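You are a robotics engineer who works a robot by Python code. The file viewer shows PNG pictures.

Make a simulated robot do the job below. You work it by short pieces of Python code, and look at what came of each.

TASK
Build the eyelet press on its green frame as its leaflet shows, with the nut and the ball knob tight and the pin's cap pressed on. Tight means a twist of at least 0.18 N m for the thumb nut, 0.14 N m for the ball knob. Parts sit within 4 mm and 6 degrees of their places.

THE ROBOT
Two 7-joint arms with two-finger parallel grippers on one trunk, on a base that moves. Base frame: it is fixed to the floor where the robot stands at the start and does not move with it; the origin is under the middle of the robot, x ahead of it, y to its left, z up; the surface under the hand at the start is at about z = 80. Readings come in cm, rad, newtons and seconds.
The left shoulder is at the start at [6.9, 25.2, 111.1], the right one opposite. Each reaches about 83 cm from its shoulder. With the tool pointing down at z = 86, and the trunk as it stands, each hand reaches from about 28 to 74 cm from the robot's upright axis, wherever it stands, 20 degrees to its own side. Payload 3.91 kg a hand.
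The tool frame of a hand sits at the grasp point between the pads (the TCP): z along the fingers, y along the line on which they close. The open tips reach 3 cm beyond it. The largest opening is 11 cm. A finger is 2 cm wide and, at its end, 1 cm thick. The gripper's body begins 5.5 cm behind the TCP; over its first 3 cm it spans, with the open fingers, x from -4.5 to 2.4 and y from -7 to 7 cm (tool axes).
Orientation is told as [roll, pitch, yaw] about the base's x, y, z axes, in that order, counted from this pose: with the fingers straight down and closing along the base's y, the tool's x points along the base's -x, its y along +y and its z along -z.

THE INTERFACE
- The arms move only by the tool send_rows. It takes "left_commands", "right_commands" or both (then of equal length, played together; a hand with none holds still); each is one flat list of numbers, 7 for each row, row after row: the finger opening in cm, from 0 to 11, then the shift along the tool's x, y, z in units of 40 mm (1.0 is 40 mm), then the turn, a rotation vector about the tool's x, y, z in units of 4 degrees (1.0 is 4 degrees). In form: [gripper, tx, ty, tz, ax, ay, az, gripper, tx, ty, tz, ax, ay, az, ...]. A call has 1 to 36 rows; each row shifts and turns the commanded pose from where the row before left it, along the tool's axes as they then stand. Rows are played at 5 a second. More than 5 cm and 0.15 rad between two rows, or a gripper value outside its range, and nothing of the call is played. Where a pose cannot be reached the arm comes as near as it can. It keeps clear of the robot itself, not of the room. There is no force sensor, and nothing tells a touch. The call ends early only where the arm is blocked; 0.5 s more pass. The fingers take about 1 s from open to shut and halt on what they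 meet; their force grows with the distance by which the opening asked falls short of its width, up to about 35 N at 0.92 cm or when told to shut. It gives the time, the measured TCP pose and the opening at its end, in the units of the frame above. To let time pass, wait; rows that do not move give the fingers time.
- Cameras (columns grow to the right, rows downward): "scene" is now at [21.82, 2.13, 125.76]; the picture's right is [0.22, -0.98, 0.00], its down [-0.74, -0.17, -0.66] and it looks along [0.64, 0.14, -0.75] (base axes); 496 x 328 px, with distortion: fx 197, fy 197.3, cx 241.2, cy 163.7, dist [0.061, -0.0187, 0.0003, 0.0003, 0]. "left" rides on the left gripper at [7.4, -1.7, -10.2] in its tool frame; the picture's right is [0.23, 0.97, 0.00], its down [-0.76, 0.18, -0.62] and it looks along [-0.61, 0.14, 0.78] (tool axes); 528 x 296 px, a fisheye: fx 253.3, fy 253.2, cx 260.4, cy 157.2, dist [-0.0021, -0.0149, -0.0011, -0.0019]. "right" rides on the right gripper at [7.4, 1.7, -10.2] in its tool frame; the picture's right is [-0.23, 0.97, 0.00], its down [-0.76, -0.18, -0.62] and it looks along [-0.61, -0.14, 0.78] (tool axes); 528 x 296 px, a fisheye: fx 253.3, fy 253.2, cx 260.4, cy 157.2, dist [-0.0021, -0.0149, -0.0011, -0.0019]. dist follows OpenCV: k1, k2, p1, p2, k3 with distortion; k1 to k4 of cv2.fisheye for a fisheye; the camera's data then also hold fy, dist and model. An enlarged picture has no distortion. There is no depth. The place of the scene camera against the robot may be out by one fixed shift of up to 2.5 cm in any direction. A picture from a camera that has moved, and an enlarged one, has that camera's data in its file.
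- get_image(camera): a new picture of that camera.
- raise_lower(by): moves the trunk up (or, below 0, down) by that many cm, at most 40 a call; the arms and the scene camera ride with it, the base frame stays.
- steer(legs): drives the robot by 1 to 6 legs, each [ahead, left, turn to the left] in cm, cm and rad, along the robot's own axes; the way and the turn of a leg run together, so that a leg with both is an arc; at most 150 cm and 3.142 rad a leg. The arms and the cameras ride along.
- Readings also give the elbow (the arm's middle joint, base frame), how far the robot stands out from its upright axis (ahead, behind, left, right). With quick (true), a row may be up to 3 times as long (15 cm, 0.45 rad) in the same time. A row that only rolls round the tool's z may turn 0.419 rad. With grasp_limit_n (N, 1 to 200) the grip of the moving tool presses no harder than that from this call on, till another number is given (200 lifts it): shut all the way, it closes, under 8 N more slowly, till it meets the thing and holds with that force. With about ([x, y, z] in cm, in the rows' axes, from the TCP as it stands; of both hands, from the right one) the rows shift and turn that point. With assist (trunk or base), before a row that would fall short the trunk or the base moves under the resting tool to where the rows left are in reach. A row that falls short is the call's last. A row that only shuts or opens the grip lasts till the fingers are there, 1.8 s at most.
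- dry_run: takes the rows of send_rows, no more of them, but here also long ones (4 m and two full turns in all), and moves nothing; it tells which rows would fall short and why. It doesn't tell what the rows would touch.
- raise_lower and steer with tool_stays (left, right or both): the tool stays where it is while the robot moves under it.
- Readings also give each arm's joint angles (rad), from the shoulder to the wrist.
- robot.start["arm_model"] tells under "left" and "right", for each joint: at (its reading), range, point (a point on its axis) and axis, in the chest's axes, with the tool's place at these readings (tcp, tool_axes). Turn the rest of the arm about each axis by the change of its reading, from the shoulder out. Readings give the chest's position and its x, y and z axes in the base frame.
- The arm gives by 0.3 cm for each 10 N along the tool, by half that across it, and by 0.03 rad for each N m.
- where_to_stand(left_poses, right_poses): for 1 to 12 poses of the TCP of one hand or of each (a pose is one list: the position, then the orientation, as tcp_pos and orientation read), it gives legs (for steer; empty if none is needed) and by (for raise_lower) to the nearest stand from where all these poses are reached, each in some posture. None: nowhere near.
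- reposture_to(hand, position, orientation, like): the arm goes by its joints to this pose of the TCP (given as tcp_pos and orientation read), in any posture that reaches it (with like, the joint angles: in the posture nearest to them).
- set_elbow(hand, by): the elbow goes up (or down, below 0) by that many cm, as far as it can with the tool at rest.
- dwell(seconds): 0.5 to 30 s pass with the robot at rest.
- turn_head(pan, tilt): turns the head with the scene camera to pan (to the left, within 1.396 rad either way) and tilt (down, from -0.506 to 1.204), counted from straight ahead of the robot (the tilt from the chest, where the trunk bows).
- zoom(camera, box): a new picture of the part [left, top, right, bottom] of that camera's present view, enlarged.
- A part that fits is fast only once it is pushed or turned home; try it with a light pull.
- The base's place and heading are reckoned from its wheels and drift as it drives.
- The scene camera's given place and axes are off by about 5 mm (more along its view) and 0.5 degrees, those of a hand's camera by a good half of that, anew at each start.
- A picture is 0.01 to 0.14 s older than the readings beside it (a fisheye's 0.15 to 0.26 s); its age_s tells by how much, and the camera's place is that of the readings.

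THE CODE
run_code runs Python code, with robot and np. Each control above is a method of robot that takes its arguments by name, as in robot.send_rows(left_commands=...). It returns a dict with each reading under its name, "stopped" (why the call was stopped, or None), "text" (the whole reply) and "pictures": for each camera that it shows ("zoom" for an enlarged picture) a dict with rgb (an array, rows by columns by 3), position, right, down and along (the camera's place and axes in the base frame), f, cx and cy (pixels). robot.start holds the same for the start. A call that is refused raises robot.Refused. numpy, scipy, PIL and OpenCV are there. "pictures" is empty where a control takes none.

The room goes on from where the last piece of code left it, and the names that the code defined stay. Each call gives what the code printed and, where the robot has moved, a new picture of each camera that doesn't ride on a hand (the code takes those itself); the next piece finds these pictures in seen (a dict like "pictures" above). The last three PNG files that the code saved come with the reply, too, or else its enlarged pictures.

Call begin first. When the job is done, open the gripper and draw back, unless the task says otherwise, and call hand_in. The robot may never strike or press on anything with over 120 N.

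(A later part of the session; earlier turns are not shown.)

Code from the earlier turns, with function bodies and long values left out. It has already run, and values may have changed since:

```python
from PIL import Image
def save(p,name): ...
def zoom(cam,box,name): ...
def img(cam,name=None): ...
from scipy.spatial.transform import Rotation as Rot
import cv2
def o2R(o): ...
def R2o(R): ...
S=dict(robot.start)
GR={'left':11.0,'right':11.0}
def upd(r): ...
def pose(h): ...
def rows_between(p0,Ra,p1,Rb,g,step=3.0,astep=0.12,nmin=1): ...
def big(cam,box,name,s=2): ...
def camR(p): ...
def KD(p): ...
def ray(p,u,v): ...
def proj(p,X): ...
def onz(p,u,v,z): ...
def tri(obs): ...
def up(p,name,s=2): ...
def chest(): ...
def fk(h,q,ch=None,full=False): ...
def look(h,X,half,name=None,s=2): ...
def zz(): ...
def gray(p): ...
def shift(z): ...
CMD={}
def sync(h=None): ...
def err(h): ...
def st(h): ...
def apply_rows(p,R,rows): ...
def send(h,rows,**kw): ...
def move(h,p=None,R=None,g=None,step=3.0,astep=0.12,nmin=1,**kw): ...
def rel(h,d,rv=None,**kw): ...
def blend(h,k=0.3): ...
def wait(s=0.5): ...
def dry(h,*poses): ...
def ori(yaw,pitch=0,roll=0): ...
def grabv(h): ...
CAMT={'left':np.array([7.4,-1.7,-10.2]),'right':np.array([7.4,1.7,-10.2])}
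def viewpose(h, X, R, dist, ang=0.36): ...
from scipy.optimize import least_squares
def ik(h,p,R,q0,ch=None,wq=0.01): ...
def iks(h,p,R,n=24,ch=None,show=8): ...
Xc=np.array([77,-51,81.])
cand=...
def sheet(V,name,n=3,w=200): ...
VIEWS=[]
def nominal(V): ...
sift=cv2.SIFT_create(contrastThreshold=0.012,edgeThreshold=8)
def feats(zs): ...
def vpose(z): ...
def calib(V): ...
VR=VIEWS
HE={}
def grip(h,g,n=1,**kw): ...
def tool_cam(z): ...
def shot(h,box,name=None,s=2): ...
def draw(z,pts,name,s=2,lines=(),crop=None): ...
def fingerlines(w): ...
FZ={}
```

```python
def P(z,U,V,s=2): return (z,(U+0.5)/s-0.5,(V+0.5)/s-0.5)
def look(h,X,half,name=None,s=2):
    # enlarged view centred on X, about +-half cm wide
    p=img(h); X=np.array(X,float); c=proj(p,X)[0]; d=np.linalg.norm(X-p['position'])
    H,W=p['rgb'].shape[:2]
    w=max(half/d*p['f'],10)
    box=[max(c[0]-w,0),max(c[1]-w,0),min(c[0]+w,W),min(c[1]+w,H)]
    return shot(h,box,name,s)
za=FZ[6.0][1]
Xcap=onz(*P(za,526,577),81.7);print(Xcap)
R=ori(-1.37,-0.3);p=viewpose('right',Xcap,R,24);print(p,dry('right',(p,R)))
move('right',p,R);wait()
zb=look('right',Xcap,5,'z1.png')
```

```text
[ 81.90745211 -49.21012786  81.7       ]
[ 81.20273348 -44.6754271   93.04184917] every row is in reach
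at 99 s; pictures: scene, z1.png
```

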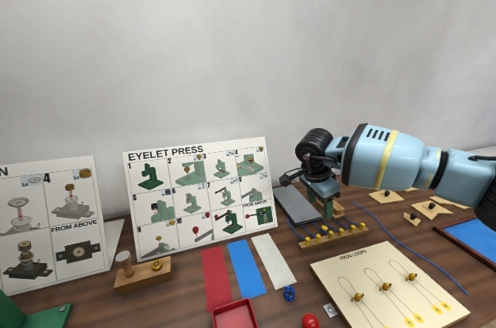

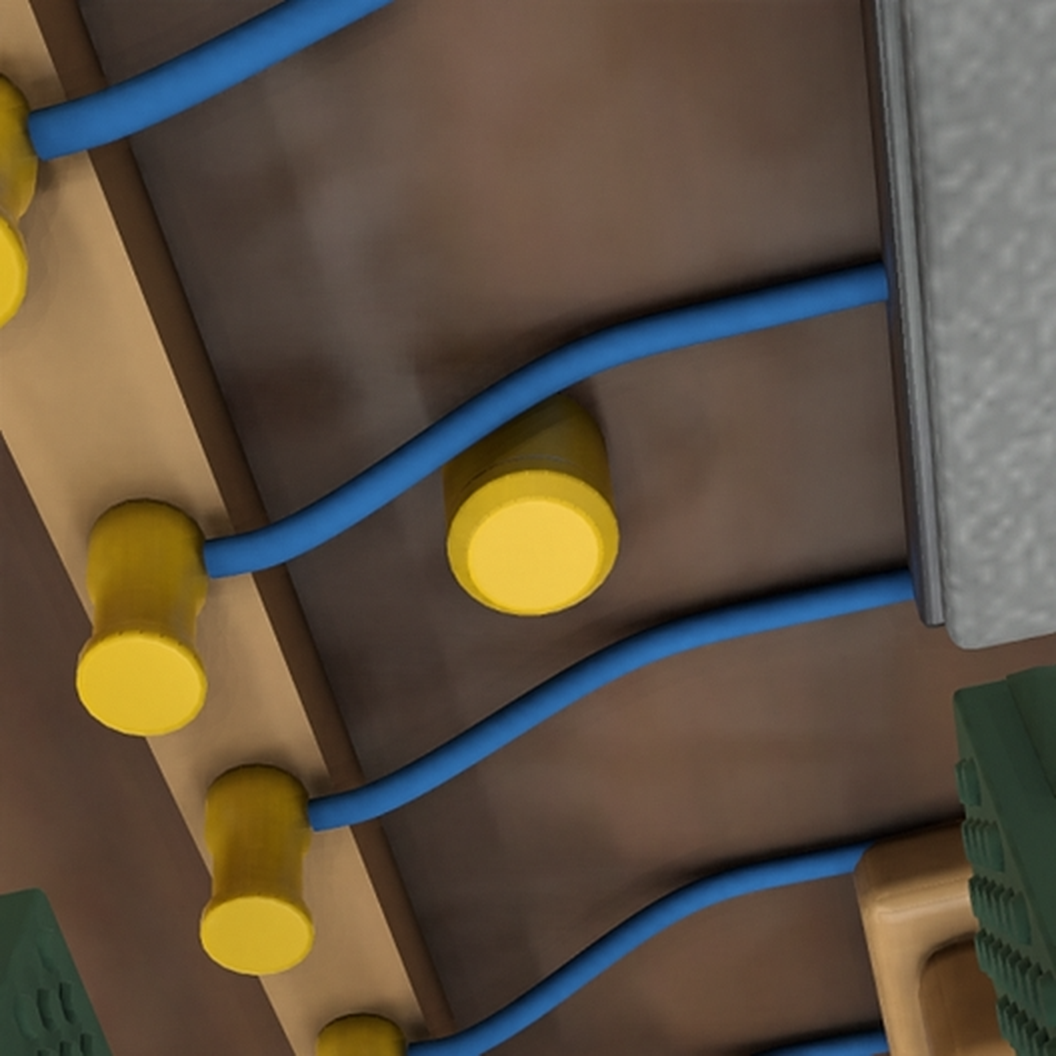

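```python
YT=0.2
RT=Rot.from_euler('z',YT).as_matrix()
def T_(X): return np.array(X)@RT
def B_(X): return RT@np.array(X,float)
res={}
for n,a,b in [('cap',(526,578),(533,554)),('peg1',(566,447),(141,683)),('peg2',(343,492),(256,934)),('cord1',(625,697),(886,283)),('cord2',(437,733),(911,586))]:
    X,e=tri([P(za,*a),P(zb,*b)]);res[n]=X;print(n,np.round(X,2),np.round(T_(X),2),e)
Xcap=res['cap']
print('dia',np.linalg.norm(onz(*P(zb,447,538),Xcap[2]-0.2)-onz(*P(zb,619,538),Xcap[2]-0.2)))
for a,b in [((585,510),(300,530)),((600,570),(450,440)),((610,620),(600,350))]:
    best=None
    for zc in np.arange(80,82.5,0.1):
        X=onz(*P(zb,*b),zc);u=proj(za,X)[0]*2+0.5
        cord=np.array([[575,483],[597,550],[607,600],[625,697]]);ux=np.interp(u[1],cord[:,1],cord[:,0])
        if best is None or abs(ux-u[0])<best[0]: best=(abs(ux-u[0]),X)
    print('cord',np.round(T_(best[1]),2))
```

```text
cap [ 82.05 -49.2   81.53] [ 70.64 -64.52  81.53] [0.007, 0.007]
peg1 [ 78.16 -48.74  83.75] [ 66.92 -63.3   83.75] [0.003, 0.003]
peg2 [ 78.86 -52.25  83.76] [ 66.91 -66.88  83.76] [0.009, 0.009]
cord1 [ 85.66 -47.14  80.36] [ 74.59 -63.21  80.36] [0.006, 0.006]
cord2 [ 86.42 -50.85  80.37] [ 74.6  -67.    80.37] [0.038, 0.038]
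dia 1.7894547672533945
cord [ 68.51 -63.29  82.  ]
cord [ 70.09 -63.24  81.2 ]
cord [ 71.7  -63.24  80.3 ]
at 99 s; pictures: none, as the robot has not moved
```

```python
Rc=ori(YT-np.pi/2)
pc_=B_([70.64,-64.7,88.5])
move('right',pc_,Rc,g=2.7);st('right')
move('right',B_([70.64,-64.7,85.5]),step=1);wait();st('right')
z=look('right',Xcap,4);draw(z,[Xcap],'z1.png')
```

```text
R pos [ 82.23 -49.48  88.4 ] err [ 0.14 -0.1  -0.1 ] [-0.003 -0.003  0.003] grip 2.71 q [ 2.04  0.99 -1.62  1.3  -1.57  1.48 -1.26] elb [ 54. -62. 110.] t 100.4
R pos [ 82.2  -49.39  85.41] err [ 0.11 -0.01 -0.09] [-0.005 -0.003  0.001] grip 2.71 q [ 1.98  0.98 -1.63  1.29 -1.59  1.42 -1.26] elb [ 54. -62. 109.] t 102.1
at 102 s; pictures: scene, z1.png
```

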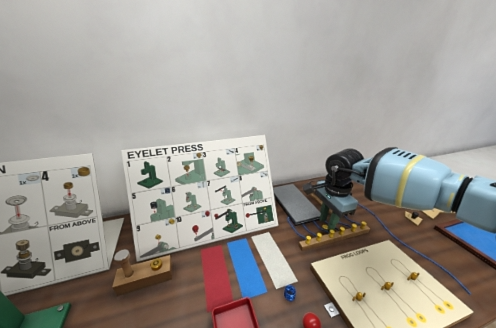

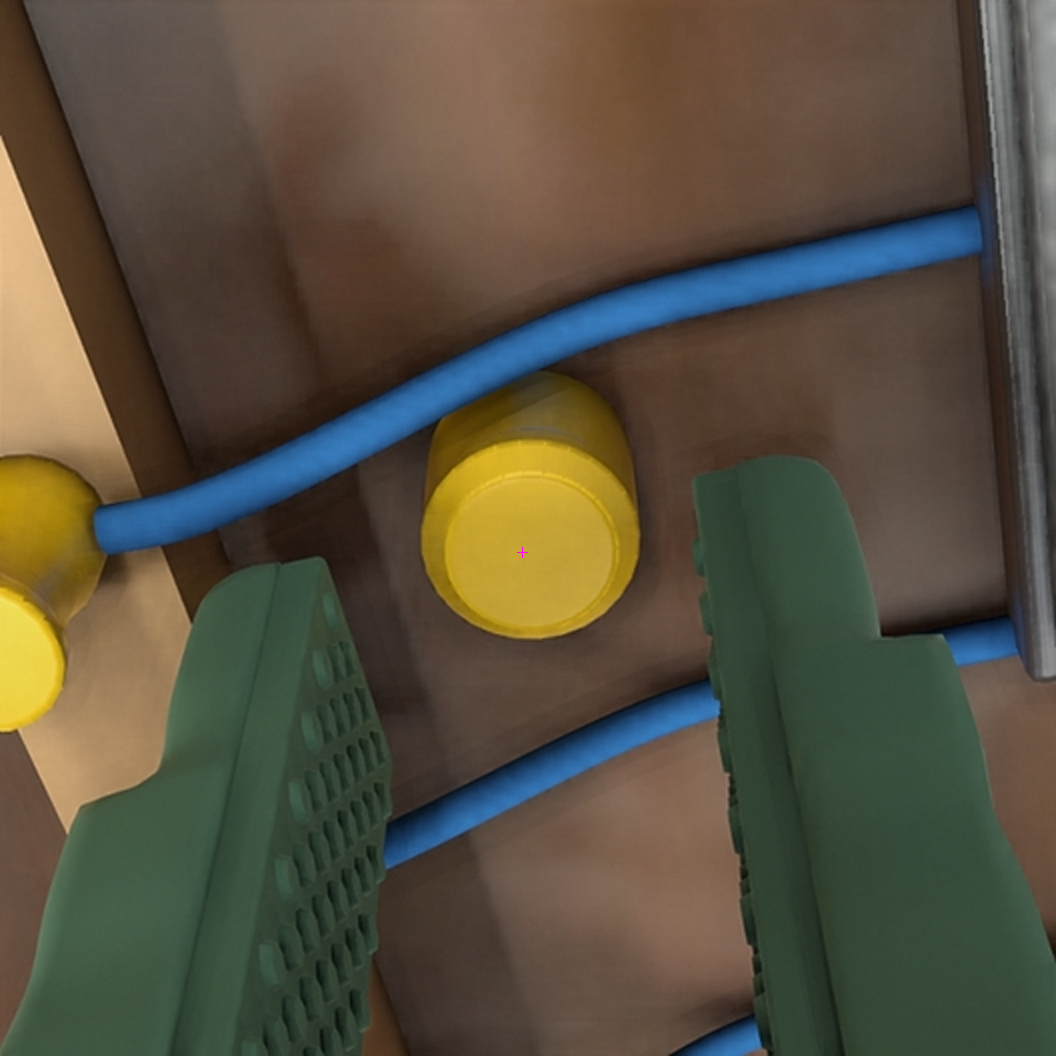

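```python
move('right',B_([70.68,-64.7,83.55]),step=0.6);st('right')
print(grip('right',0,2,grasp_limit_n=15));wait()
za=look('right',Xcap,4)
rel('right',[0,0,5],step=0.8);wait();st('right')
def intool(h,x): return CMD[h][0]+CMD[h][1]@np.array(x,float)
zb=look('right',intool('right',[0,0,2.5]),4)
def pair(ims,name,w=None):
    ims=[i['rgb'] if isinstance(i,dict) else i for i in ims]
    hh=max(i.shape[0] for i in ims)
    Image.fromarray(np.hstack([np.pad(i,((0,hh-i.shape[0]),(0,0),(0,0))) for i in ims])).save(name)
pair([za,zb],'z1.png')
```

```text
R pos [ 82.11 -49.4   83.4 ] err [-0.02 -0.03 -0.15] [-0.005 -0.003  0.001] grip 2.71 q [ 1.95  0.96 -1.64  1.27 -1.6   1.39 -1.26] elb [ 54. -61. 108.] t 103.2
1.74
R pos [ 82.23 -49.55  88.4 ] err [ 0.1  -0.18 -0.15] [ 0.001 -0.003  0.001] grip 1.74 q [ 2.02  0.99 -1.6   1.3  -1.58  1.49 -1.26] elb [ 54. -62. 110.] t 107.1
at 107 s; pictures: scene, z1.png
```

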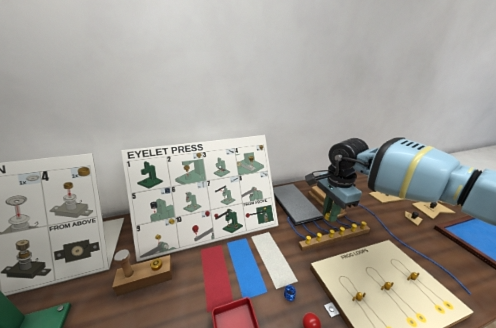

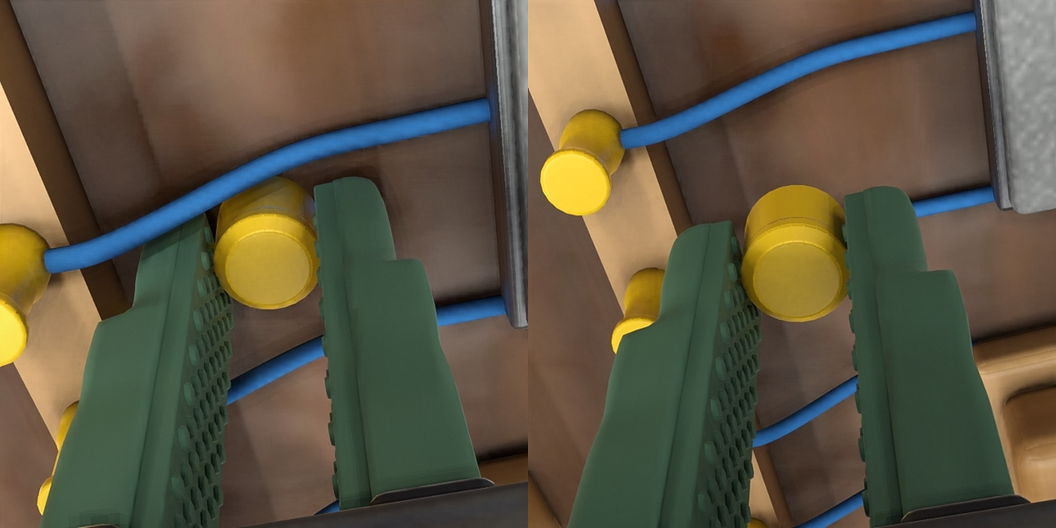

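```python
move('right',B_([66,-62,100]));
move('right',B_([54,-42,102]),ori(YT-0.8,0));st('right')
print(T_(S['left_elbow']),T_([*S['robot x, y, heading'][:2],0]))
r=upd(robot.steer(legs=[[0,23,0]])); sync(); print(r['text'])
print(T_(S['left_elbow']),T_([*S['robot x, y, heading'][:2],0]))
upd(robot.turn_head(pan=0.25,tilt=0.62))
```

```text
R pos [ 61.3  -30.53 101.96] err [ 0.03 -0.1  -0.04] [ 0.002 -0.005 -0.003] grip 1.74 q [ 2.23  0.92 -1.44  2.16 -1.35  1.73 -1.08] elb [ 55. -60. 115.] t 110.8
[ 34.83050939  30.93692479 126.99      ] [ 12.95225166 -20.06314225   0.        ]
clock: 113.5
left_tcp_pos: [48.41, 38.98, 108.13]
left_orientation: [0.001, -0.1, 0.202]
left_grip_width: 10.99
left_joint angles: [-0.202, 2.19, 1.044, 2.115, 2.0, -1.471, 1.028]
left_elbow: [23.51, 59.42, 126.95]
right_tcp_pos: [56.94, -8.29, 101.97]
right_orientation: [0.004, -0.002, -0.595]
right_grip_width: 1.74
right_joint angles: [2.227, 0.925, -1.443, 2.159, -1.353, 1.726, -1.089]
right_elbow: [50.41, -38.07, 115.4]
trunk travel left (down, up): [-38.0, 13.4]
robot x, y, heading: [12.04, 5.28, 0.196]
stands out: [46.7, 29.8, 58.2, 56.8]
chest position: [17.28, 6.23, 112.56]
chest axes: [[0.8608, 0.1754, -0.4777], [-0.1992, 0.98, 0.0009], [0.4683, 0.0944, 0.8785]]
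head pan, tilt: [-0.302, 0.501]
[ 34.84629688  53.56484009 126.95      ] [12.84897566  2.78277279  0.        ]
at 115 s; pictures: scene
```

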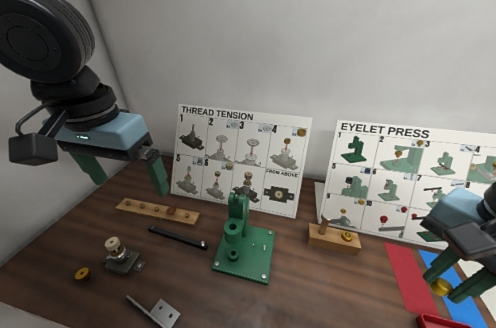

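```python
R=ori(YT-0.6,0)
print(dry('right',(B_([48,10,98]),R),(B_([48,10,83.6]),R)))
move('right',B_([48,8,100]),R);st('right');wait()
z=shot('right',[130,0,400,200],'z1.png')
```

```text
every row is in reach
R pos [45.51 17.41 99.86] err [ 0.06  0.03 -0.14] [-0.004 -0.     0.002] grip 1.74 q [ 2.21  0.09 -1.49  1.9  -1.4   1.62 -0.72] elb [ 56. -11. 117.] t 117.4
at 118 s; pictures: scene, z1.png
```

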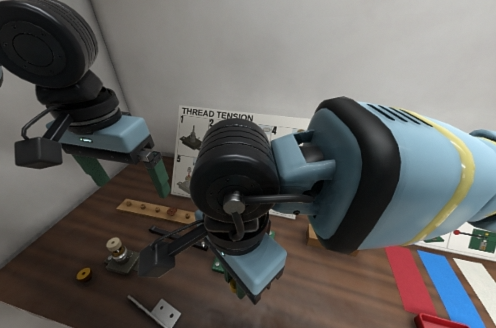

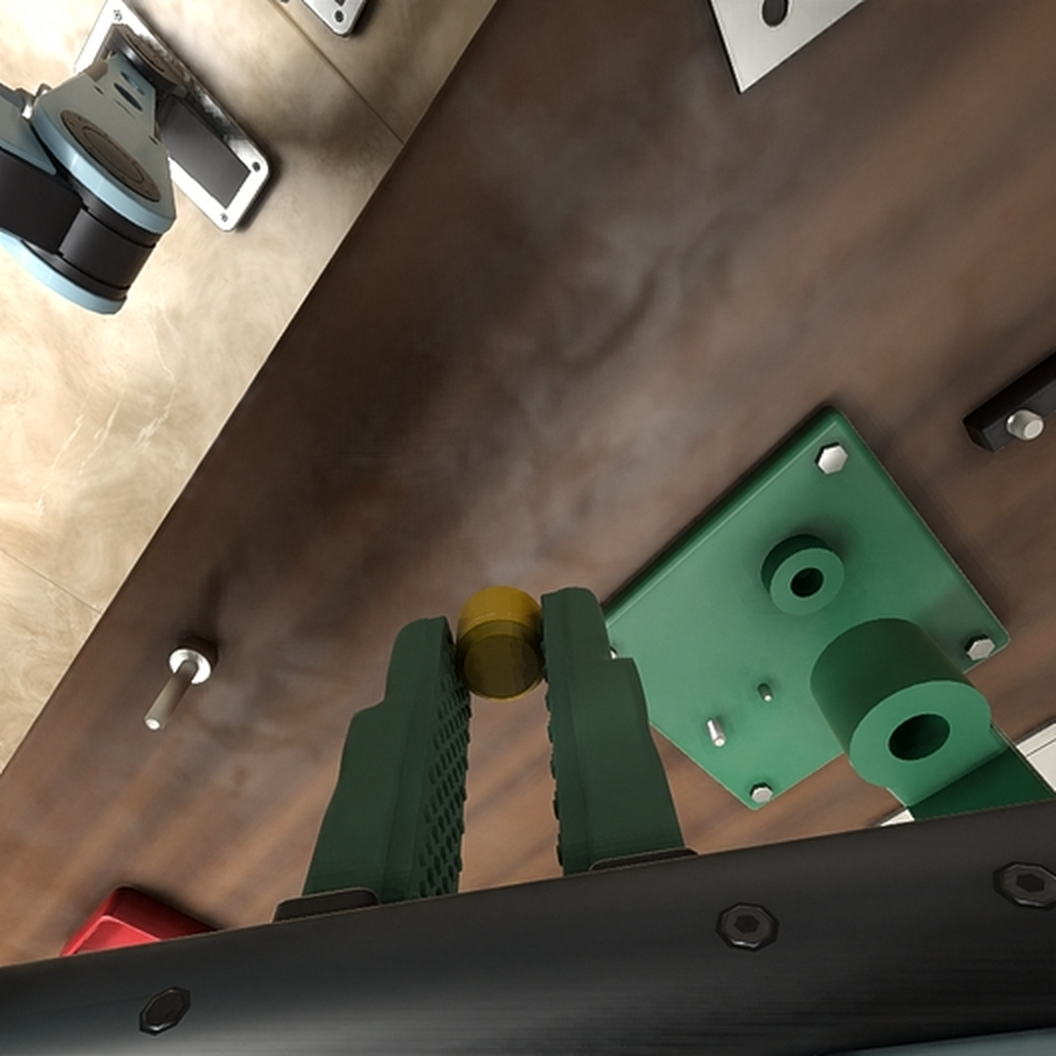

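```python
move('right',B_([47.5,8,86]));move('right',B_([47.5,8,83.55]),step=0.5);st('right');wait()
za=look('right',intool('right',[0,0,2.5]),4)
grip('right',2.6,2);rel('right',[0,0,4],step=1);wait();st('right')
zb=look('right',B_([47.5,8,81]),4)
pair([za,zb],'z1.png')
```

```text
R pos [44.98 17.34 83.39] err [ 0.02  0.06 -0.16] [-0.004 -0.     0.004] grip 1.74 q [ 1.96  0.07 -1.75  1.9  -1.73  1.44 -0.69] elb [ 57. -11. 107.] t 120.8
R pos [45.   17.26 87.41] err [ 0.04 -0.02 -0.14] [-0.004 -0.     0.004] grip 2.65 q [ 2.04  0.08 -1.69  1.93 -1.65  1.48 -0.68] elb [ 57. -11. 110.] t 123.8
at 124 s; pictures: scene, z1.png
```

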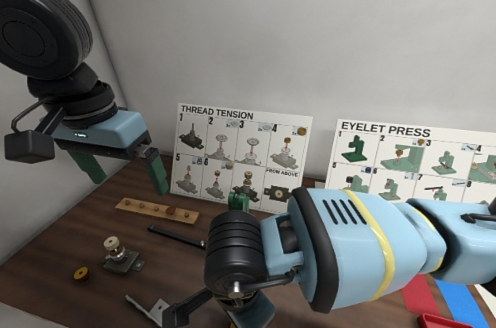

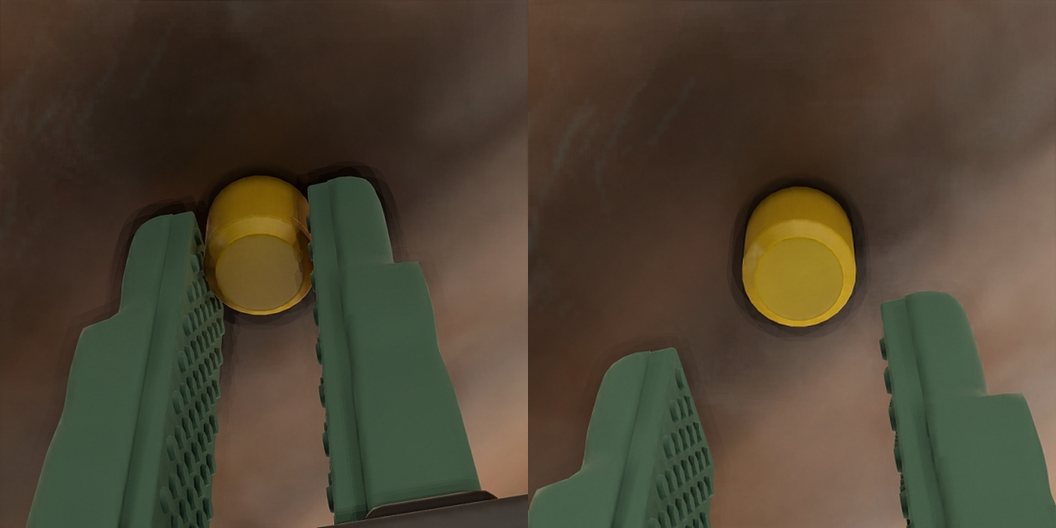

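```python
def go(h,p=None,R=None,g=None,**kw):
    r=move(h,p,R,g,**kw);blend(h,0.3);return r
def below(az,tilt): return ori(YT+az,-tilt)
def above(az,tilt): return ori(YT+az-np.pi,tilt)
rel('right',[0,0,12]);blend('right',0.7);grip('right',9.0)
Xf=B_([64,13,88.])
cand=[(below(0,0.65),30),(below(0,0.3),32),(below(-0.7,0.35),33),(ori(YT-1.57,0.2),31),(above(1.57,0.8),31),(above(1.57,1.3),30),(above(1.57,1.6),29),(above(0.9,1.4),30),(above(0.7,0.9),31),(above(0.3,0.5),31)]
seq=[(viewpose('right',Xf,R,d),R) for R,d in cand]
for i,(p,R) in enumerate(seq): print(np.round(T_(p),1),np.round(T_(p+R@CAMT['right']),1),dry('right',*seq[:i+1])[:130])
```

```text
[ 50.7  13.7 100.3] [ 38.7  15.4 103.9] every row is in reach
[ 54.5  13.9 105.6] [ 44.4  15.6 113.2] every row is in reach
[ 56.2  20.8 105.9] [ 49.3  28.8 112.9] right hand would fall short: row 6, 7, 8 (row 6: the arm would meet the robot's body; short by 0.4 cm and 0.035 rad; no clear post
[ 64.8  12.7 107. ] [ 66.5  17.9 118.5] right hand would fall short: row 6, 7, 8, 9, 10 (row 6: the arm would meet the robot's body; short by 0.4 cm and 0.035 rad; anothe
[ 64.8   2.  103.5] [ 66.5  -0.2 116. ] right hand would fall short: row 6, 7, 8, 9, 10 (row 6: the arm would meet the robot's body; short by 0.4 cm and 0.035 rad; anothe
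[64.7 -3.3 95.8] [ 66.4 -11.2 105.6] right hand would fall short: row 6, 7, 8, 9, 10 (row 6: the arm would meet the robot's body; short by 0.4 cm and 0.035 rad; anothe
[64.6 -3.9 90.3] [ 66.3 -14.3  97.4] right hand would fall short: row 6, 7, 8, 9, 10 (row 6: the arm would meet the robot's body; short by 0.4 cm and 0.035 rad; anothe
[54.  -0.7 94.1] [ 49.8  -8.7 103.1] right hand would fall short: row 6, 7, 8, 9, 10 (row 6: the arm would meet the robot's body; short by 0.4 cm and 0.035 rad; anothe
[ 54.9   4.4 102.4] [ 53.4   0.9 114.5] right hand would fall short: row 6, 7, 8, 9, 10 (row 6: the arm would meet the robot's body; short by 0.4 cm and 0.035 rad; anothe
[ 58.6  10.5 106.1] [ 60.6   9.4 118.6] right hand would fall short: row 6, 7, 8, 9, 10 (row 6: the arm would meet the robot's body; short by 0.4 cm and 0.035 rad; anothe
at 126 s; pictures: scene
```

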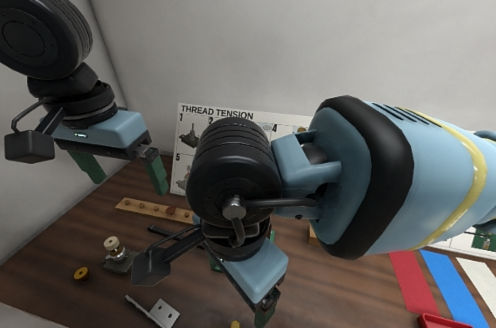

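```python
go('right',B_([50,-25,104]),ori(YT-0.6,-0.1));st('right')
cand=[(below(0,0.3),32),(below(0,0.7),30),(below(0.7,0.4),32),(below(1.4,0.1),32),(below(-0.8,0.5),31),(below(-1.57,0.3),32),(below(-1.57,0.7),30),(ori(YT-2.3,0.3),32),(ori(YT+0.8,0.4),31),(above(-1.57+2*np.pi,0.8),31),(above(-1.57+2*np.pi,1.3),30),(above(-1.57+2*np.pi,1.6),29),(above(-1.1+2*np.pi,1.3),30)]
seq=[(viewpose('left',Xf,R,d),R) for R,d in cand]
q=np.array(S['left_joint angles'])
for i,(p,R) in enumerate(seq):
    q,e=ik('left',p,R,q);el=fk('left',q,full=True)[2]
    print(np.round(T_(p),1),np.round(T_(p+R@CAMT['left']),1),np.round(q,2),round(e,2),np.round(T_(el[3])),dry('left',seq[i])[:90])
```

```text
R pos [ 53.72 -14.43 103.93] err [-0.18  0.1  -0.05] [ 0.001  0.    -0.001] grip 8.96 q [ 2.22  1.13 -1.32  2.34 -1.35  1.82 -1.31] elb [ 46. -43. 115.] t 129.0
[ 54.5  12.1 105.6] [ 44.4  10.4 113.2] [-0.68  2.57  1.57  2.18  1.66 -1.54  1.61] 0.03 [ 47.  44. 123.] left hand would fall short: row 3 (row 3: joint 2 at its end (1 is at the shoulder); short
[50.1 12.3 99.6] [ 37.9  10.6 102.6] [-0.89  2.57  1.57  2.51  1.19 -1.64  1.91] 0.17 [ 49.  44. 117.] left hand would fall short: row 3 (row 3: joint 4 at its end (1 is at the shoulder); short
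[ 56.    5.1 104.6] [ 48.8  -3.1 111.1] [-0.75  2.57  1.57  2.18  1.54 -1.31  2.27] 0.59 [ 48.  44. 121.] left hand would fall short: row 2, 3 (row 2: joint 2 at its end (1 is at the shoulder); sh
[ 63.9   7.2 107.2] [ 64.1  -1.4 116.6] [-0.76  2.57  1.57  1.84  1.78 -1.31  2.67] 0.51 [ 48.  44. 121.] left hand would fall short: row 3, 4, 5 (row 3: joint 2 at its end (1 is at the shoulder);
[ 55.1  21.1 102.8] [ 45.9  28.1 108.2] [-0.8   2.05  1.56  2.36  1.58 -1.2   0.52] 0.0 [ 37.  56. 117.] every row is in reach
[ 63.1  22.5 105.6] [ 61.4  32.6 113.2] [-0.88  2.3   1.67  1.78  1.92 -1.53 -0.59] 0.0 [ 44.  51. 117.] every row is in reach
[63.3 26.9 99.6] [ 61.6  39.1 102.6] [-1.14  2.05  1.72  1.78  2.12 -1.23 -0.95] 0.0 [ 38.  56. 111.] every row is in reach
[ 61.9  12.  107.9] [ 63.4  16.1 119.8] [-0.7   2.57  1.57  1.94  1.66 -1.54 -0.97] 0.32 [ 47.  44. 123.] left hand would fall short: row 6, 7, 8 (row 6: joint 2 at its end (1 is at the shoulder);
[ 67.4  15.4 106.6] [ 66.6  12.2 118.9] [-0.84  2.57  1.57  1.42 -1.    1.56 -1.43] 0.13 [ 49.  44. 119.] left hand would fall short: row 4 (row 4: joint 2 at its end (1 is at the shoulder); short
[ 64.8  24.  103.5] [ 66.5  26.2 116. ] [-0.95  2.11  1.55  1.72 -0.85  1.15 -0.99] 0.0 [ 39.  55. 114.] every row is in reach
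[64.7 29.3 95.8] [ 66.4  37.2 105.6] [-1.15  2.01  1.35  1.54 -0.19  1.1  -1.77] 0.0 [ 37.  57. 110.] left hand would fall short: row 7 (row 7: joint 1, 5 at its end (1 is at the shoulder); sh
[64.6 29.9 90.3] [66.3 40.3 97.4] [-1.15  2.18  0.96  1.33  0.37  1.33 -2.27] 0.0 [ 41.  54. 108.] left hand would fall short: row 7, 8 (row 7: joint 1, 5 at its end (1 is at the shoulder);
[57.2 27.8 95.8] [ 55.2  35.6 105.6] [-0.83  1.66  0.94  2.18 -0.11  0.37 -1.78] 0.0 [ 25.  61. 111.] every row is in reach
at 129 s; pictures: scene
```

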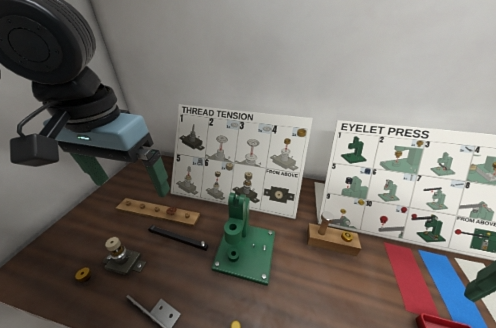

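```python
keys=[('home',[55,22,106],below(0,0.1)),('fencepick',[47,25,85],below(1.57,0)),('fenceplace',[66,8,86],below(1.57,0)),('nut',[50,46.5,84],below(1.0,0)),('leverpick',[63,31,84],below(1.57,0)),('leverplace',[57,14.5,101],below(0,0)),('leverplace2',[57,14.5,101],below(0,0.6)),('cappick',[47.5,8,83.5],below(1.0,0)),('x',[60,20,103],above(-1.57,0.6)),('cap',[66,22,97],above(-1.57,1.57))]
for q0 in ([2.2,0.8,-1.4,2.1,-1.5,1.7,-2.0],[2.2,0.8,-1.4,2.1,1.6,-1.7,1.1]):
    q=np.array(q0)
    for n,p,R in keys:
        q,e=ik('left',B_(p),R,q);el=fk('left',q,full=True)[2]
        print(n,np.round(q,2),round(e,2),np.round(T_(el[3])))
    print()
```

```text
home [ 2.27  0.82 -1.37  2.13 -1.36  1.77 -1.81] 0.0 [ 44.  50. 117.]
fencepick [ 1.77  1.02 -1.55  2.41 -1.85  1.54 -0.17] 0.0 [ 39.  55. 106.]
fenceplace [ 1.87  0.31 -1.5   1.51 -1.76  1.57 -0.38] 0.0 [ 52.  35. 106.]
nut [ 1.79  1.53 -1.57  2.12 -1.73  1.34 -1.53] 0.0 [ 24.  61. 111.]
leverpick [ 1.84  0.93 -1.54  1.81 -1.74  1.46 -0.68] 0.0 [ 42.  53. 107.]
leverplace [ 2.11  0.58 -1.37  1.97 -1.45  1.77 -1.73] 0.0 [ 49.  44. 114.]
leverplace2 [ 2.11  0.63 -1.44  2.36 -2.03  1.74 -1.48] 0.0 [ 48.  45. 114.]
cappick [ 1.65  0.41 -1.48  2.16 -1.94  1.71 -0.44] 0.0 [49. 39. 99.]
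x [ 1.71  0.88 -0.89  1.95 -1.33  1.51 -0.52] 0.0 [ 42.  52. 105.]
cap [ 1.06  0.65 -0.37  1.54 -0.88  1.3  -1.27] 0.0 [37. 47. 90.]

home [ 2.27  0.82 -1.37  2.13  1.78 -1.77  1.33] 0.0 [ 44.  50. 117.]
fencepick [ 1.76  1.02 -1.54  2.41  1.29 -1.54  2.97] 0.0 [ 39.  55. 106.]
fenceplace [ 1.87  0.31 -1.5   1.51  1.38 -1.57  2.76] 0.0 [ 52.  35. 106.]
nut [ 1.79  1.53 -1.57  2.12  1.41 -1.34  1.61] 0.0 [ 24.  61. 111.]
leverpick [ 1.84  0.93 -1.53  1.81  1.4  -1.46  2.46] 0.0 [ 42.  53. 107.]
leverplace [ 2.11  0.58 -1.36  1.97  1.69 -1.77  1.41] 0.0 [ 49.  44. 114.]
leverplace2 [ 2.11  0.63 -1.44  2.36  1.11 -1.74  1.66] 0.0 [ 48.  45. 114.]
cappick [ 1.65  0.41 -1.48  2.16  1.21 -1.71  2.71] 0.0 [49. 39. 99.]
x [ 1.71  0.87 -0.89  1.95  1.81 -1.51  2.62] 0.0 [ 42.  52. 105.]
cap [ 1.05  0.64 -0.36  1.54  2.25 -1.31  1.88] 0.0 [37. 47. 90.]
at 129 s; pictures: none, as the robot has not moved
```

```python
go('left',B_([50,28,114]),below(0,0.1));st('left')
go('right',B_([50,-30,104]))
r=upd(robot.steer(legs=[[-6,-16,0]])); sync(); st('left')
p,R=CMD['left']
q,e=ik('left',p,R,[2.4,0.9,-1.4,2.1,-1.3,1.7,-2.0]);print(np.round(q,2),e)
q0=np.array(S['left_joint angles'])
for s in np.linspace(0,1,9):
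    P_,R_,pts,_=fk('left',q0+(q-q0)*s,full=True);print(np.round(T_(P_)),np.round(T_(pts[3])),np.round(T_(pts[5])))
```

```text
L pos [ 43.26  37.58 114.07] err [-0.13  0.14  0.05] [-0.001 -0.001  0.001] grip 10.99 q [-0.04  2.17  1.11  2.17  2.17 -1.59  1.08] elb [ 20.  59. 129.] t 130.2
L pos [ 40.56  20.81 113.98] err [0. 0. 0.] [0. 0. 0.] grip 10.99 q [-0.04  2.17  1.11  2.17  2.17 -1.59  1.08] elb [ 17.  42. 129.] t 133.3
[ 2.53  1.02 -1.35  2.17 -1.1   1.88 -1.89] 1.9977341668139668e-05
[ 44.  12. 114.] [ 25.  38. 129.] [ 42.  12. 133.]
[ 53.  17. 120.] [ 19.  41. 127.] [ 40.  19. 134.]
[ 56.  21. 130.] [ 15.  43. 123.] [ 38.  25. 134.]
[ 54.  22. 137.] [ 14.  45. 118.] [ 37.  29. 132.]
[ 49.  18. 139.] [ 16.  45. 114.] [ 38.  31. 130.]
[ 43.  11. 135.] [ 20.  45. 112.] [ 40.  29. 129.]
[ 39.   6. 126.] [ 25.  44. 112.] [ 42.  25. 129.]
[ 40.   6. 117.] [ 29.  42. 115.] [ 43.  19. 131.]
[ 44.  12. 114.] [ 31.  39. 121.] [ 42.  12. 133.]
at 133 s; pictures: scene
```

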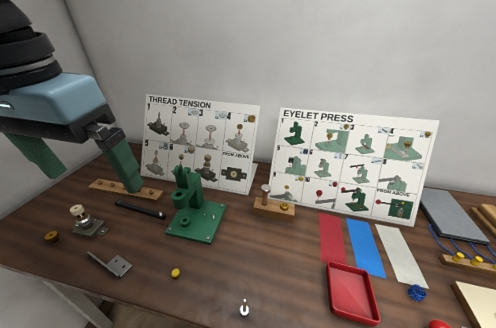

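```python
try:
    r=upd(robot.reposture_to(hand='left',position=[float(x) for x in p],orientation=[float(x) for x in R2o(R)],like=[float(x) for x in q]))
    CMD['left']=(p,R);st('left')
except robot.Refused as ex: print(ex)
print(T_([*S['robot x, y, heading'][:2],0]))
```

```text
L pos [ 40.56  20.75 113.93] err [ 0.   -0.06 -0.05] [ 0.002 -0.001 -0.004] grip 10.99 q [ 2.54  1.02 -1.39  2.17 -1.1   1.86 -1.9 ] elb [ 23.  44. 122.] t 139.6
[  7.21400173 -13.23706082   0.        ]
at 140 s; pictures: scene
```

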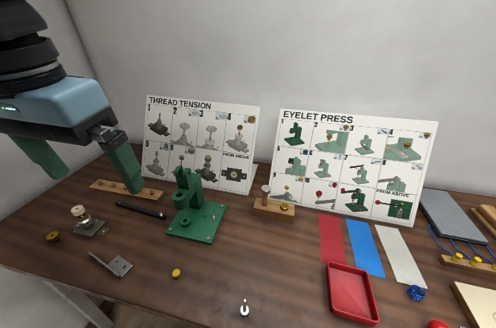

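```python
r=upd(robot.steer(legs=[[6,13,0]])); sync(); st('left'); print(T_([*S['robot x, y, heading'][:2],0]),S['robot x, y, heading'][2])
cand=[(below(0,0.3),32),(below(0,0.6),31),(below(0.7,0.4),32),(below(1.4,0.1),32),(below(2.3,-0.3),32),(above(-1.57,0.8),31),(above(-1.57,1.3),30),(above(-1.57,1.6),29),(above(-1.0,1.3),30),(above(-0.8,0.8),31),(ori(YT+0.8,0.3),31),(below(-0.5,0.4),32)]
seq=[(viewpose('left',Xf,R,d),R) for R,d in cand]
for i,(p,R) in enumerate(seq):
    print(np.round(T_(p),1),np.round(T_(p+R@CAMT['left']),1),dry('left',*seq[:i+1])[:120])
```

```text
L pos [ 43.83  34.5  113.94] err [0. 0. 0.] [0. 0. 0.] grip 10.99 q [ 2.54  1.02 -1.38  2.17 -1.1   1.86 -1.9 ] elb [ 26.  58. 122.] t 141.7
[13.1035061  -0.39105995  0.        ] 0.202
[ 54.5  12.1 105.6] [ 44.4  10.4 113.2] every row is in reach
[ 50.6  12.2 101.5] [ 38.7  10.5 105.7] left hand would fall short: row 5 (row 5: joint 4 at its end (1 is at the shoulder); short by 0.8 cm and 0.035 rad; the 
[ 56.    5.1 104.6] [ 48.8  -3.1 111.1] left hand would fall short: row 5 (row 5: joint 4 at its end (1 is at the shoulder); short by 0.8 cm and 0.035 rad; anot
[ 63.9   7.2 107.2] [ 64.1  -1.4 116.6] left hand would fall short: row 5 (row 5: joint 4 at its end (1 is at the shoulder); short by 0.8 cm and 0.035 rad; anot
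[ 63.2  15.2 107.9] [ 67.2  13.3 119.8] left hand would fall short: row 5 (row 5: joint 4 at its end (1 is at the shoulder); short by 0.8 cm and 0.035 rad; anot
[ 64.8  24.  103.5] [ 66.5  26.2 116. ] left hand would fall short: row 5 (row 5: joint 4 at its end (1 is at the shoulder); short by 0.8 cm and 0.035 rad; anot
[64.7 29.3 95.8] [ 66.4  37.2 105.6] left hand would fall short: row 5 (row 5: joint 4 at its end (1 is at the shoulder); short by 0.8 cm and 0.035 rad; anot
[64.6 29.9 90.3] [66.3 40.3 97.4] left hand would fall short: row 5 (row 5: joint 4 at its end (1 is at the shoulder); short by 0.8 cm and 0.035 rad; anot
[55.8 27.1 95.8] [ 53.   34.6 105.6] left hand would fall short: row 5 (row 5: joint 4 at its end (1 is at the shoulder); short by 0.8 cm and 0.035 rad; anot
[ 56.9  21.4 103.5] [ 56.6  24.2 116. ] left hand would fall short: row 5 (row 5: joint 4 at its end (1 is at the shoulder); short by 0.8 cm and 0.035 rad; anot
[ 66.1  14.  106.9] [ 64.5   9.9 118.8] left hand would fall short: row 5 (row 5: joint 4 at its end (1 is at the shoulder); short by 0.8 cm and 0.035 rad; anot
Traceback (most recent call last):
  File "code40", line 6, in <module>
    print(np.round(T_(p),1),np.round(T_(p+R@CAMT['left']),1),dry('left',*seq[:i+1])[:120])
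                                                             ~~~^^^^^^^^^^^^^^^^^^^
  File "code16", line 41, in dry
    return robot.dry_run(**{h+'_commands':[float(x) for row in rows for x in row]})['text']
           ~~~~~~~~~~~~~^^^^^^^^^^^^^^^^^^^^^^^^^^^^^^^^^^^^^^^^^^^^^^^^^^^^^^^^^^^
Refused: commands must be a list of 7 to 252 entries
at 142 s; pictures: scene
```

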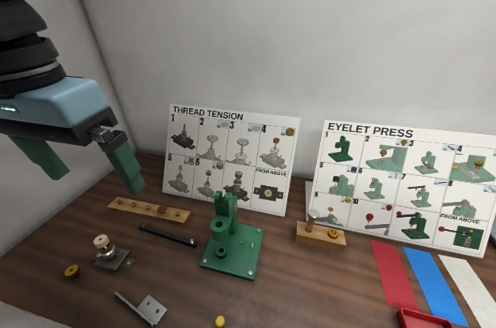

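```python
def arm_info(h):
    P_,R_,pts,_=fk(h,S[h+'_joint angles'],full=True);return np.round(T_(pts[3])),np.round(T_(pts[5]))
cand=[(below(0,0.3),32,88),(below(0,0.5),31,87),(below(0.7,0.35),32,88),(below(1.4,0.1),32,88),(below(2.3,-0.3),32,88),(above(-1.57,0.8),31,88),(above(-1.57,1.25),30,90),(above(-1.57,1.5),28,95),(above(-1.0,1.25),30,91),(above(-0.8,0.8),31,88),(ori(YT+0.8,0.3),32,88),(below(-0.5,0.4),32,88)]
VIEWS=[]
for R,d,zz_ in cand:
    p=viewpose('left',B_([64,13,zz_]),R,d)
    t=dry('left',(p,R))
    if 'every' not in t: print('skip',np.round(T_(p),1),t[:150]); continue
    go('left',p,R); grabv('left'); print(np.round(T_(p),1),np.round(err('left')[0],2),arm_info('left'))
VL=VIEWS
sheet(VL,'z1.png')
```

```text
[ 54.5  12.1 105.6] [-0.08  0.03  0.02] (array([ 46.,  43., 121.]), array([ 49.,  12., 124.]))
[ 52.   12.2 101.8] [-0.13  0.01  0.12] (array([ 46.,  43., 120.]), array([ 43.,  12., 119.]))
[ 56.6   5.7 105.1] [-0.06 -0.11  0.05] (array([ 50.,  32., 124.]), array([ 52.,   2., 123.]))
[ 63.9   7.2 107.2] [0.03 0.02 0.08] (array([ 50.,  33., 123.]), array([ 64.,   5., 126.]))
[ 63.2  15.2 107.9] [0.03 0.05 0.  ] (array([ 44.,  46., 121.]), array([ 60.,  19., 126.]))
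[ 64.8  24.  103.5] [ 0.03 -0.03 -0.06] (array([ 38.,  53., 112.]), array([ 65.,  38., 117.]))
[64.7 28.9 98.6] [-0.06 -0.03  0.03] (array([ 35.,  54., 107.]), array([ 65.,  47., 105.]))
[64.5 28.7 98.6] [-0.04 -0.   -0.05] (array([ 35.,  54., 104.]), array([ 64.,  48., 100.]))
[56.  26.7 99.6] [-0.04  0.02 -0.01] (array([ 21.,  58., 112.]), array([ 46.,  42., 106.]))
[ 56.9  21.4 103.5] [-0.02  0.14  0.06] (array([ 31.,  56., 109.]), array([ 47.,  31., 117.]))
[ 66.1  13.9 107.9] [ 0.03 -0.06  0.01] (array([ 50.,  39., 116.]), array([ 70.,  18., 126.]))
[ 53.8  17.6 104.6] [ 0.01  0.01 -0.16] (array([ 41.,  50., 114.]), array([ 47.,  21., 122.]))
at 170 s; pictures: scene, z1.png
```

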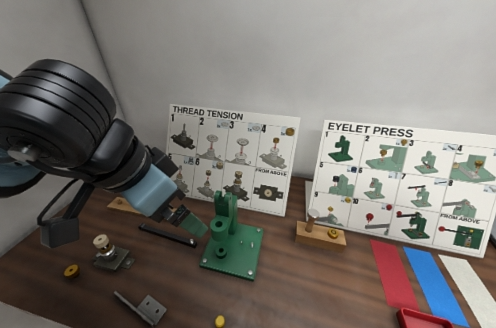

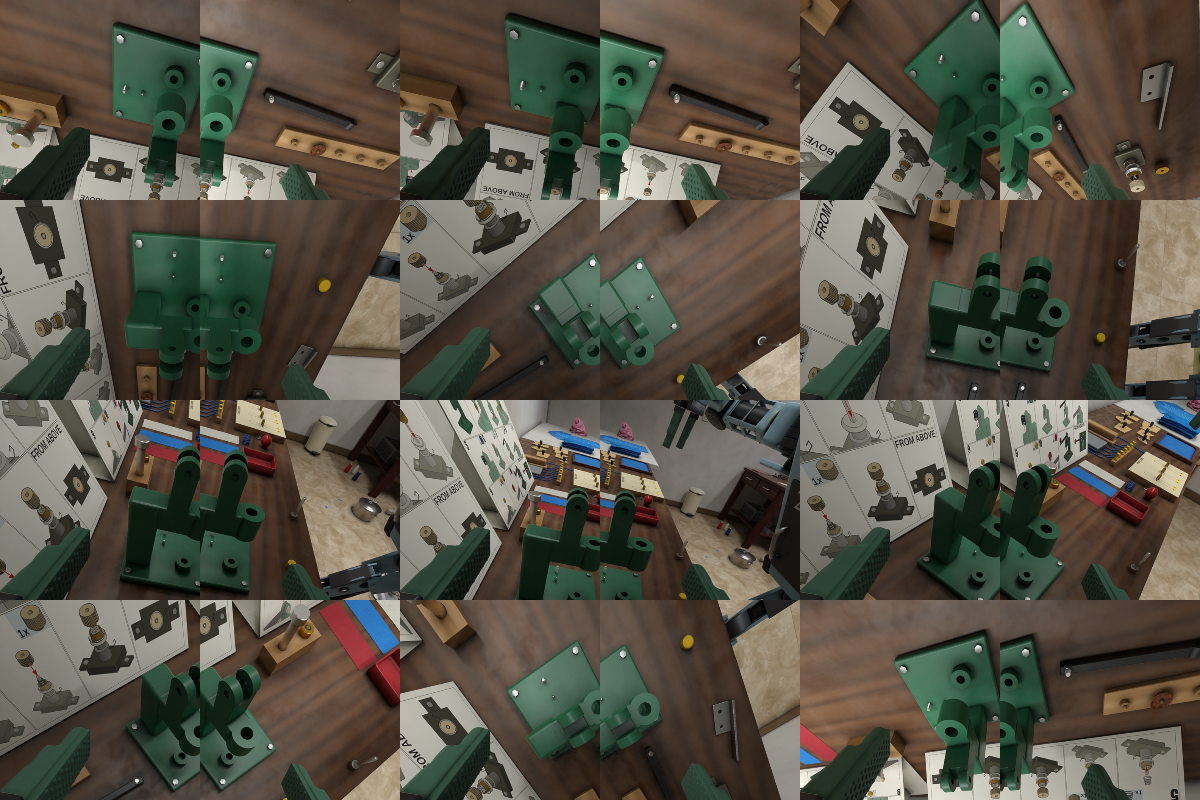

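```python
HE['left']=calib(VL);print(HE['left']['t0'],HE['left']['t'])
w=grip('left',3.0);wait();z=shot('left',[175,60,315,200]);draw(tool_cam(z),[],'z1.png',lines=fingerlines(w));print(w)
```

```text
matches 3151 [582 568 501 511 575 545 456 314 663 675 456 456]
median res 0.022886555309967114 inl 0.754681053633767
dt [-0.066  0.069  0.181] dr [-0.0042 -0.0052  0.0011] sd [0.091  0.038  0.2076 0.0009 0.001  0.0013]
[[-0.031  0.013  0.024  0.    -0.001  0.   ]
 [ 0.001  0.005  0.046 -0.001 -0.001  0.001]
 [ 0.031 -0.023 -0.013 -0.    -0.    -0.   ]
 [-0.017  0.003 -0.041  0.     0.    -0.001]
 [-0.03   0.01  -0.019 -0.001  0.002  0.001]
 [ 0.016 -0.025  0.016 -0.     0.    -0.001]
 [-0.005  0.034 -0.042  0.001  0.     0.001]
 [ 0.002  0.003 -0.016 -0.     0.     0.001]
 [ 0.029 -0.014  0.014  0.    -0.    -0.   ]
 [ 0.019 -0.002  0.026  0.    -0.002 -0.001]
 [-0.029 -0.006  0.013 -0.001  0.001  0.   ]
 [ 0.012  0.002 -0.008  0.001  0.    -0.001]]
[  7.42551754  -1.67546197 -10.30317309] [  7.35933177  -1.60657929 -10.12240571]
3.03
at 171 s; pictures: scene, z1.png
```

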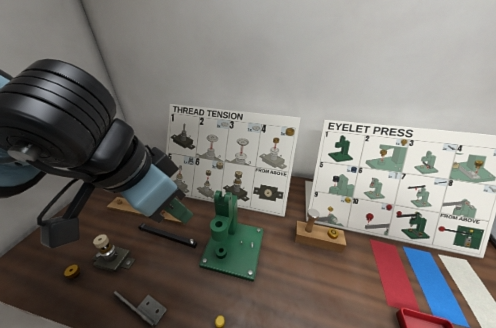

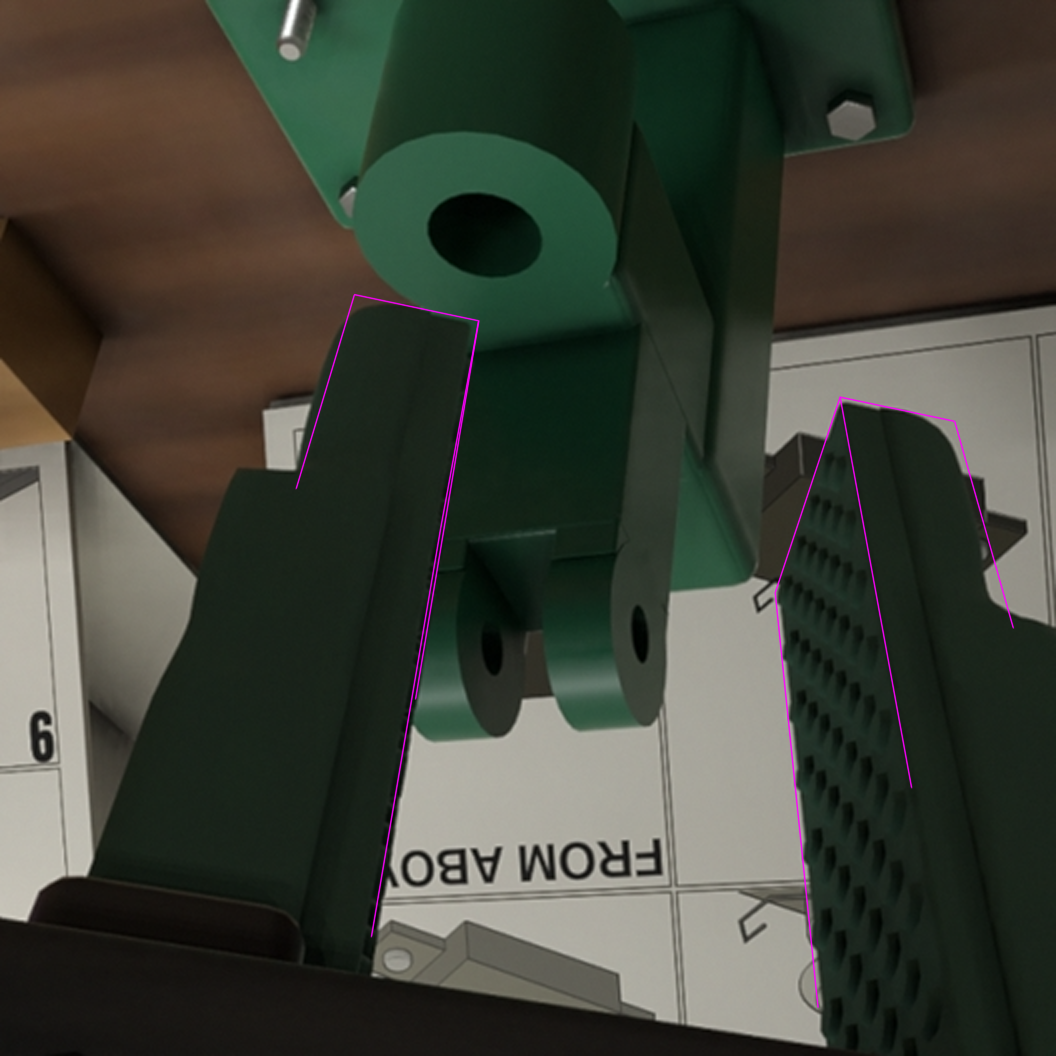

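```python
FL={3:(w,z)}
w=grip('left',8.0);wait()
za=shot('left',[150,70,210,130]);zb=shot('left',[300,90,360,150]);FL[8]=(w,za,zb)
w3=grip('left',2.0);wait()
zc=shot('left',[205,75,285,155]);FL[2]=(w3,zc)
pair([draw(tool_cam(q),[],None,s=1,lines=[]) for q in (za,zb,zc)],'z1.png')
for q,ww,s in ((za,w,-1),(zb,w,1),(zc,w3,-1),(zc,w3,1)): print(ww,proj(tool_cam(q),[1,s*ww/2,3]),q['f'])
```

```text
8.03 [[388.12679703 206.86562139]] 1846.6
8.03 [[217.00112178 254.68433204]] 1965.8
2.01 [[267.10985955 173.30392181]] 1581.9
2.01 [[483.05537898 218.87911927]] 1581.9
at 174 s; pictures: scene, z1.png
```

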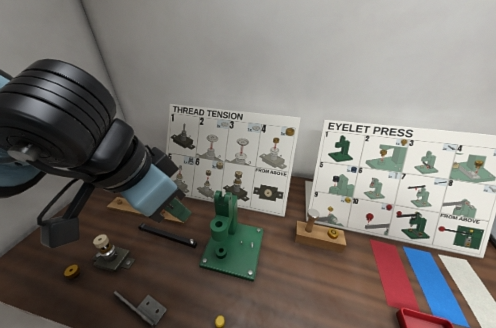

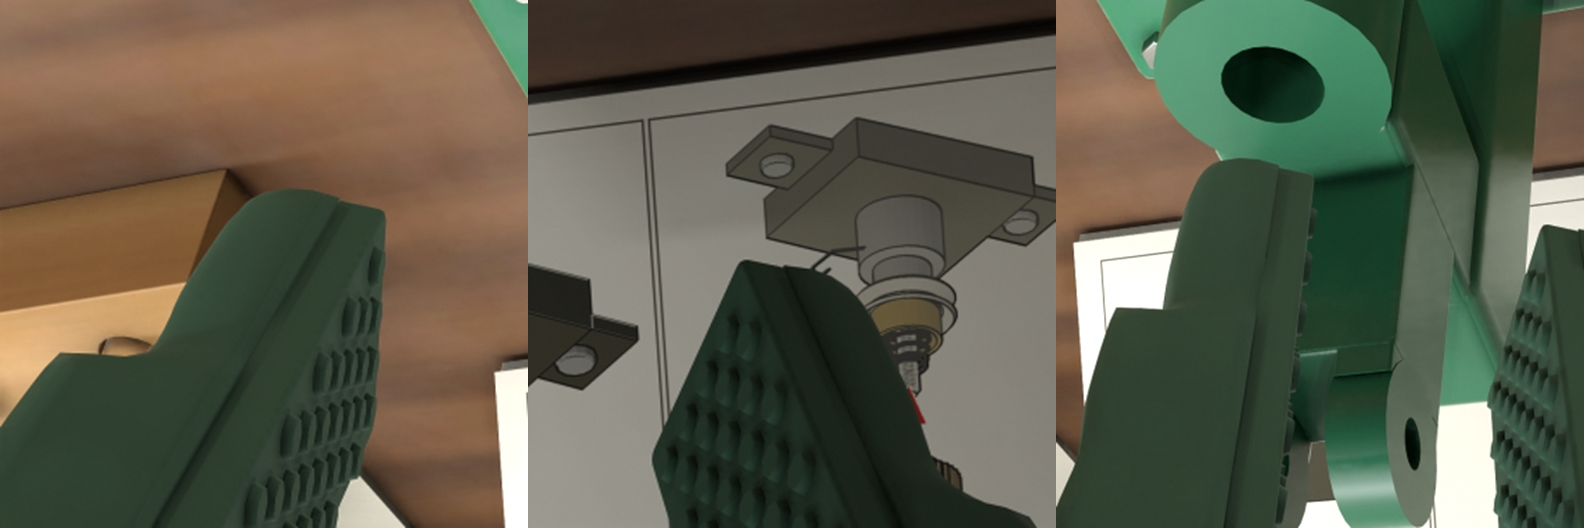

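```python
grip('left',10.0)
VIEWS=[]
R=below(0.2,0.35)
for p in ([56,8,110],[56,26,110],[58,30,96],[50,20,100]):
    p=B_(p);t=dry('left',(p,R))
    if 'every' not in t: print('skip',np.round(T_(p),1),t[:150]); continue
    go('left',p,R); grabv('left'); print(np.round(T_(p),1),np.round(err('left')[0],2),arm_info('left'))
VL2=VIEWS
go('left',B_([48,36,106]),below(0.3,0.0));print(arm_info('left'))
VIEWS=[]
cand=[(below(0,0.5),31,87,13),(below(-0.2,0.3),33,88,8),(ori(YT-1.57,0.3),32,88,13),(above(1.57,0.8),31,88,13),(above(1.57,1.25),30,90,13),(above(1.57,1.5),28,95,13),(above(1.57,1.5),36,93,13),(above(0.9,1.25),30,91,13),(above(0.7,0.8),31,88,13),(above(0.7,0.8),31,88,-7),(below(0,0.3),27,86,-9),(below(0,0.3),36,86,0)]
for R,d,zz_,yy in cand:
    p=viewpose('right',B_([64,yy,zz_]),R,d)
    t=dry('right',(p,R))
    if 'every' not in t: print('skip',np.round(T_(p),1),t[:150]); continue
    go('right',p,R); grabv('right'); print(np.round(T_(p),1),np.round(err('right')[0],2),arm_info('right'))
VR2=VIEWS
sheet(VR2,'z1.png')
```

```text
[ 56.   8. 110.] [ 0.   -0.01  0.08] (array([ 48.,  37., 123.]), array([ 50.,   7., 128.]))
[ 56.  26. 110.] [ 0.04 -0.03  0.03] (array([ 38.,  52., 119.]), array([ 50.,  25., 128.]))
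[58. 30. 96.] [-0.03 -0.03  0.07] (array([ 35.,  54., 112.]), array([ 52.,  29., 114.]))
[ 50.  20. 100.] [0.05 0.08 0.01] (array([ 42.,  49., 116.]), array([ 44.,  19., 118.]))
(array([ 28.,  57., 114.]), array([ 48.,  36., 125.]))
[ 52.   13.8 101.8] [-0.02 -0.07  0.06] (array([ 51., -16., 120.]), array([ 43.,  14., 119.]))
[ 54.3  10.9 106.4] [-0.05 -0.05  0.03] (array([ 51., -19., 121.]), array([ 49.,  12., 125.]))
[ 64.9  10.9 107.9] [-0.03 -0.12  0.06] (array([ 53., -22., 117.]), array([ 65.,   5., 126.]))
[ 64.8   2.  103.5] [0.03 0.02 0.  ] (array([ 51., -37., 107.]), array([ 65., -12., 117.]))
[64.7 -2.9 98.6] [-0.02  0.1   0.08] (array([ 45., -43.,  97.]), array([ 65., -21., 105.]))
[64.5 -2.7 98.6] [0.04 0.   0.04] (array([ 42., -42.,  92.]), array([ 65., -22., 100.]))
[ 65.2 -10.   99.9] [-0.05  0.08 -0.06] (array([ 40., -45.,  93.]), array([ 65., -29., 101.]))
[54.7  0.1 99.6] [ 0.04  0.06 -0.11] (array([ 41., -41.,  90.]), array([ 44., -14., 106.]))
[ 56.1   5.3 103.5] [0.08 0.04 0.08] (array([ 51., -28.,  99.]), array([ 46.,  -3., 117.]))
[ 56.1 -14.7 103.5] [-0.07  0.1   0.09] (array([ 41., -49., 100.]), array([ 46., -23., 117.]))
[57.6 -8.5 99.7] [-0.03  0.03 -0.05] (array([ 51., -39., 112.]), array([ 52.,  -9., 118.]))
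[ 52.1   1.2 106.8] [0.07 0.01 0.02] (array([ 52., -29., 121.]), array([ 47.,   1., 125.]))
at 214 s; pictures: scene, z1.png
```

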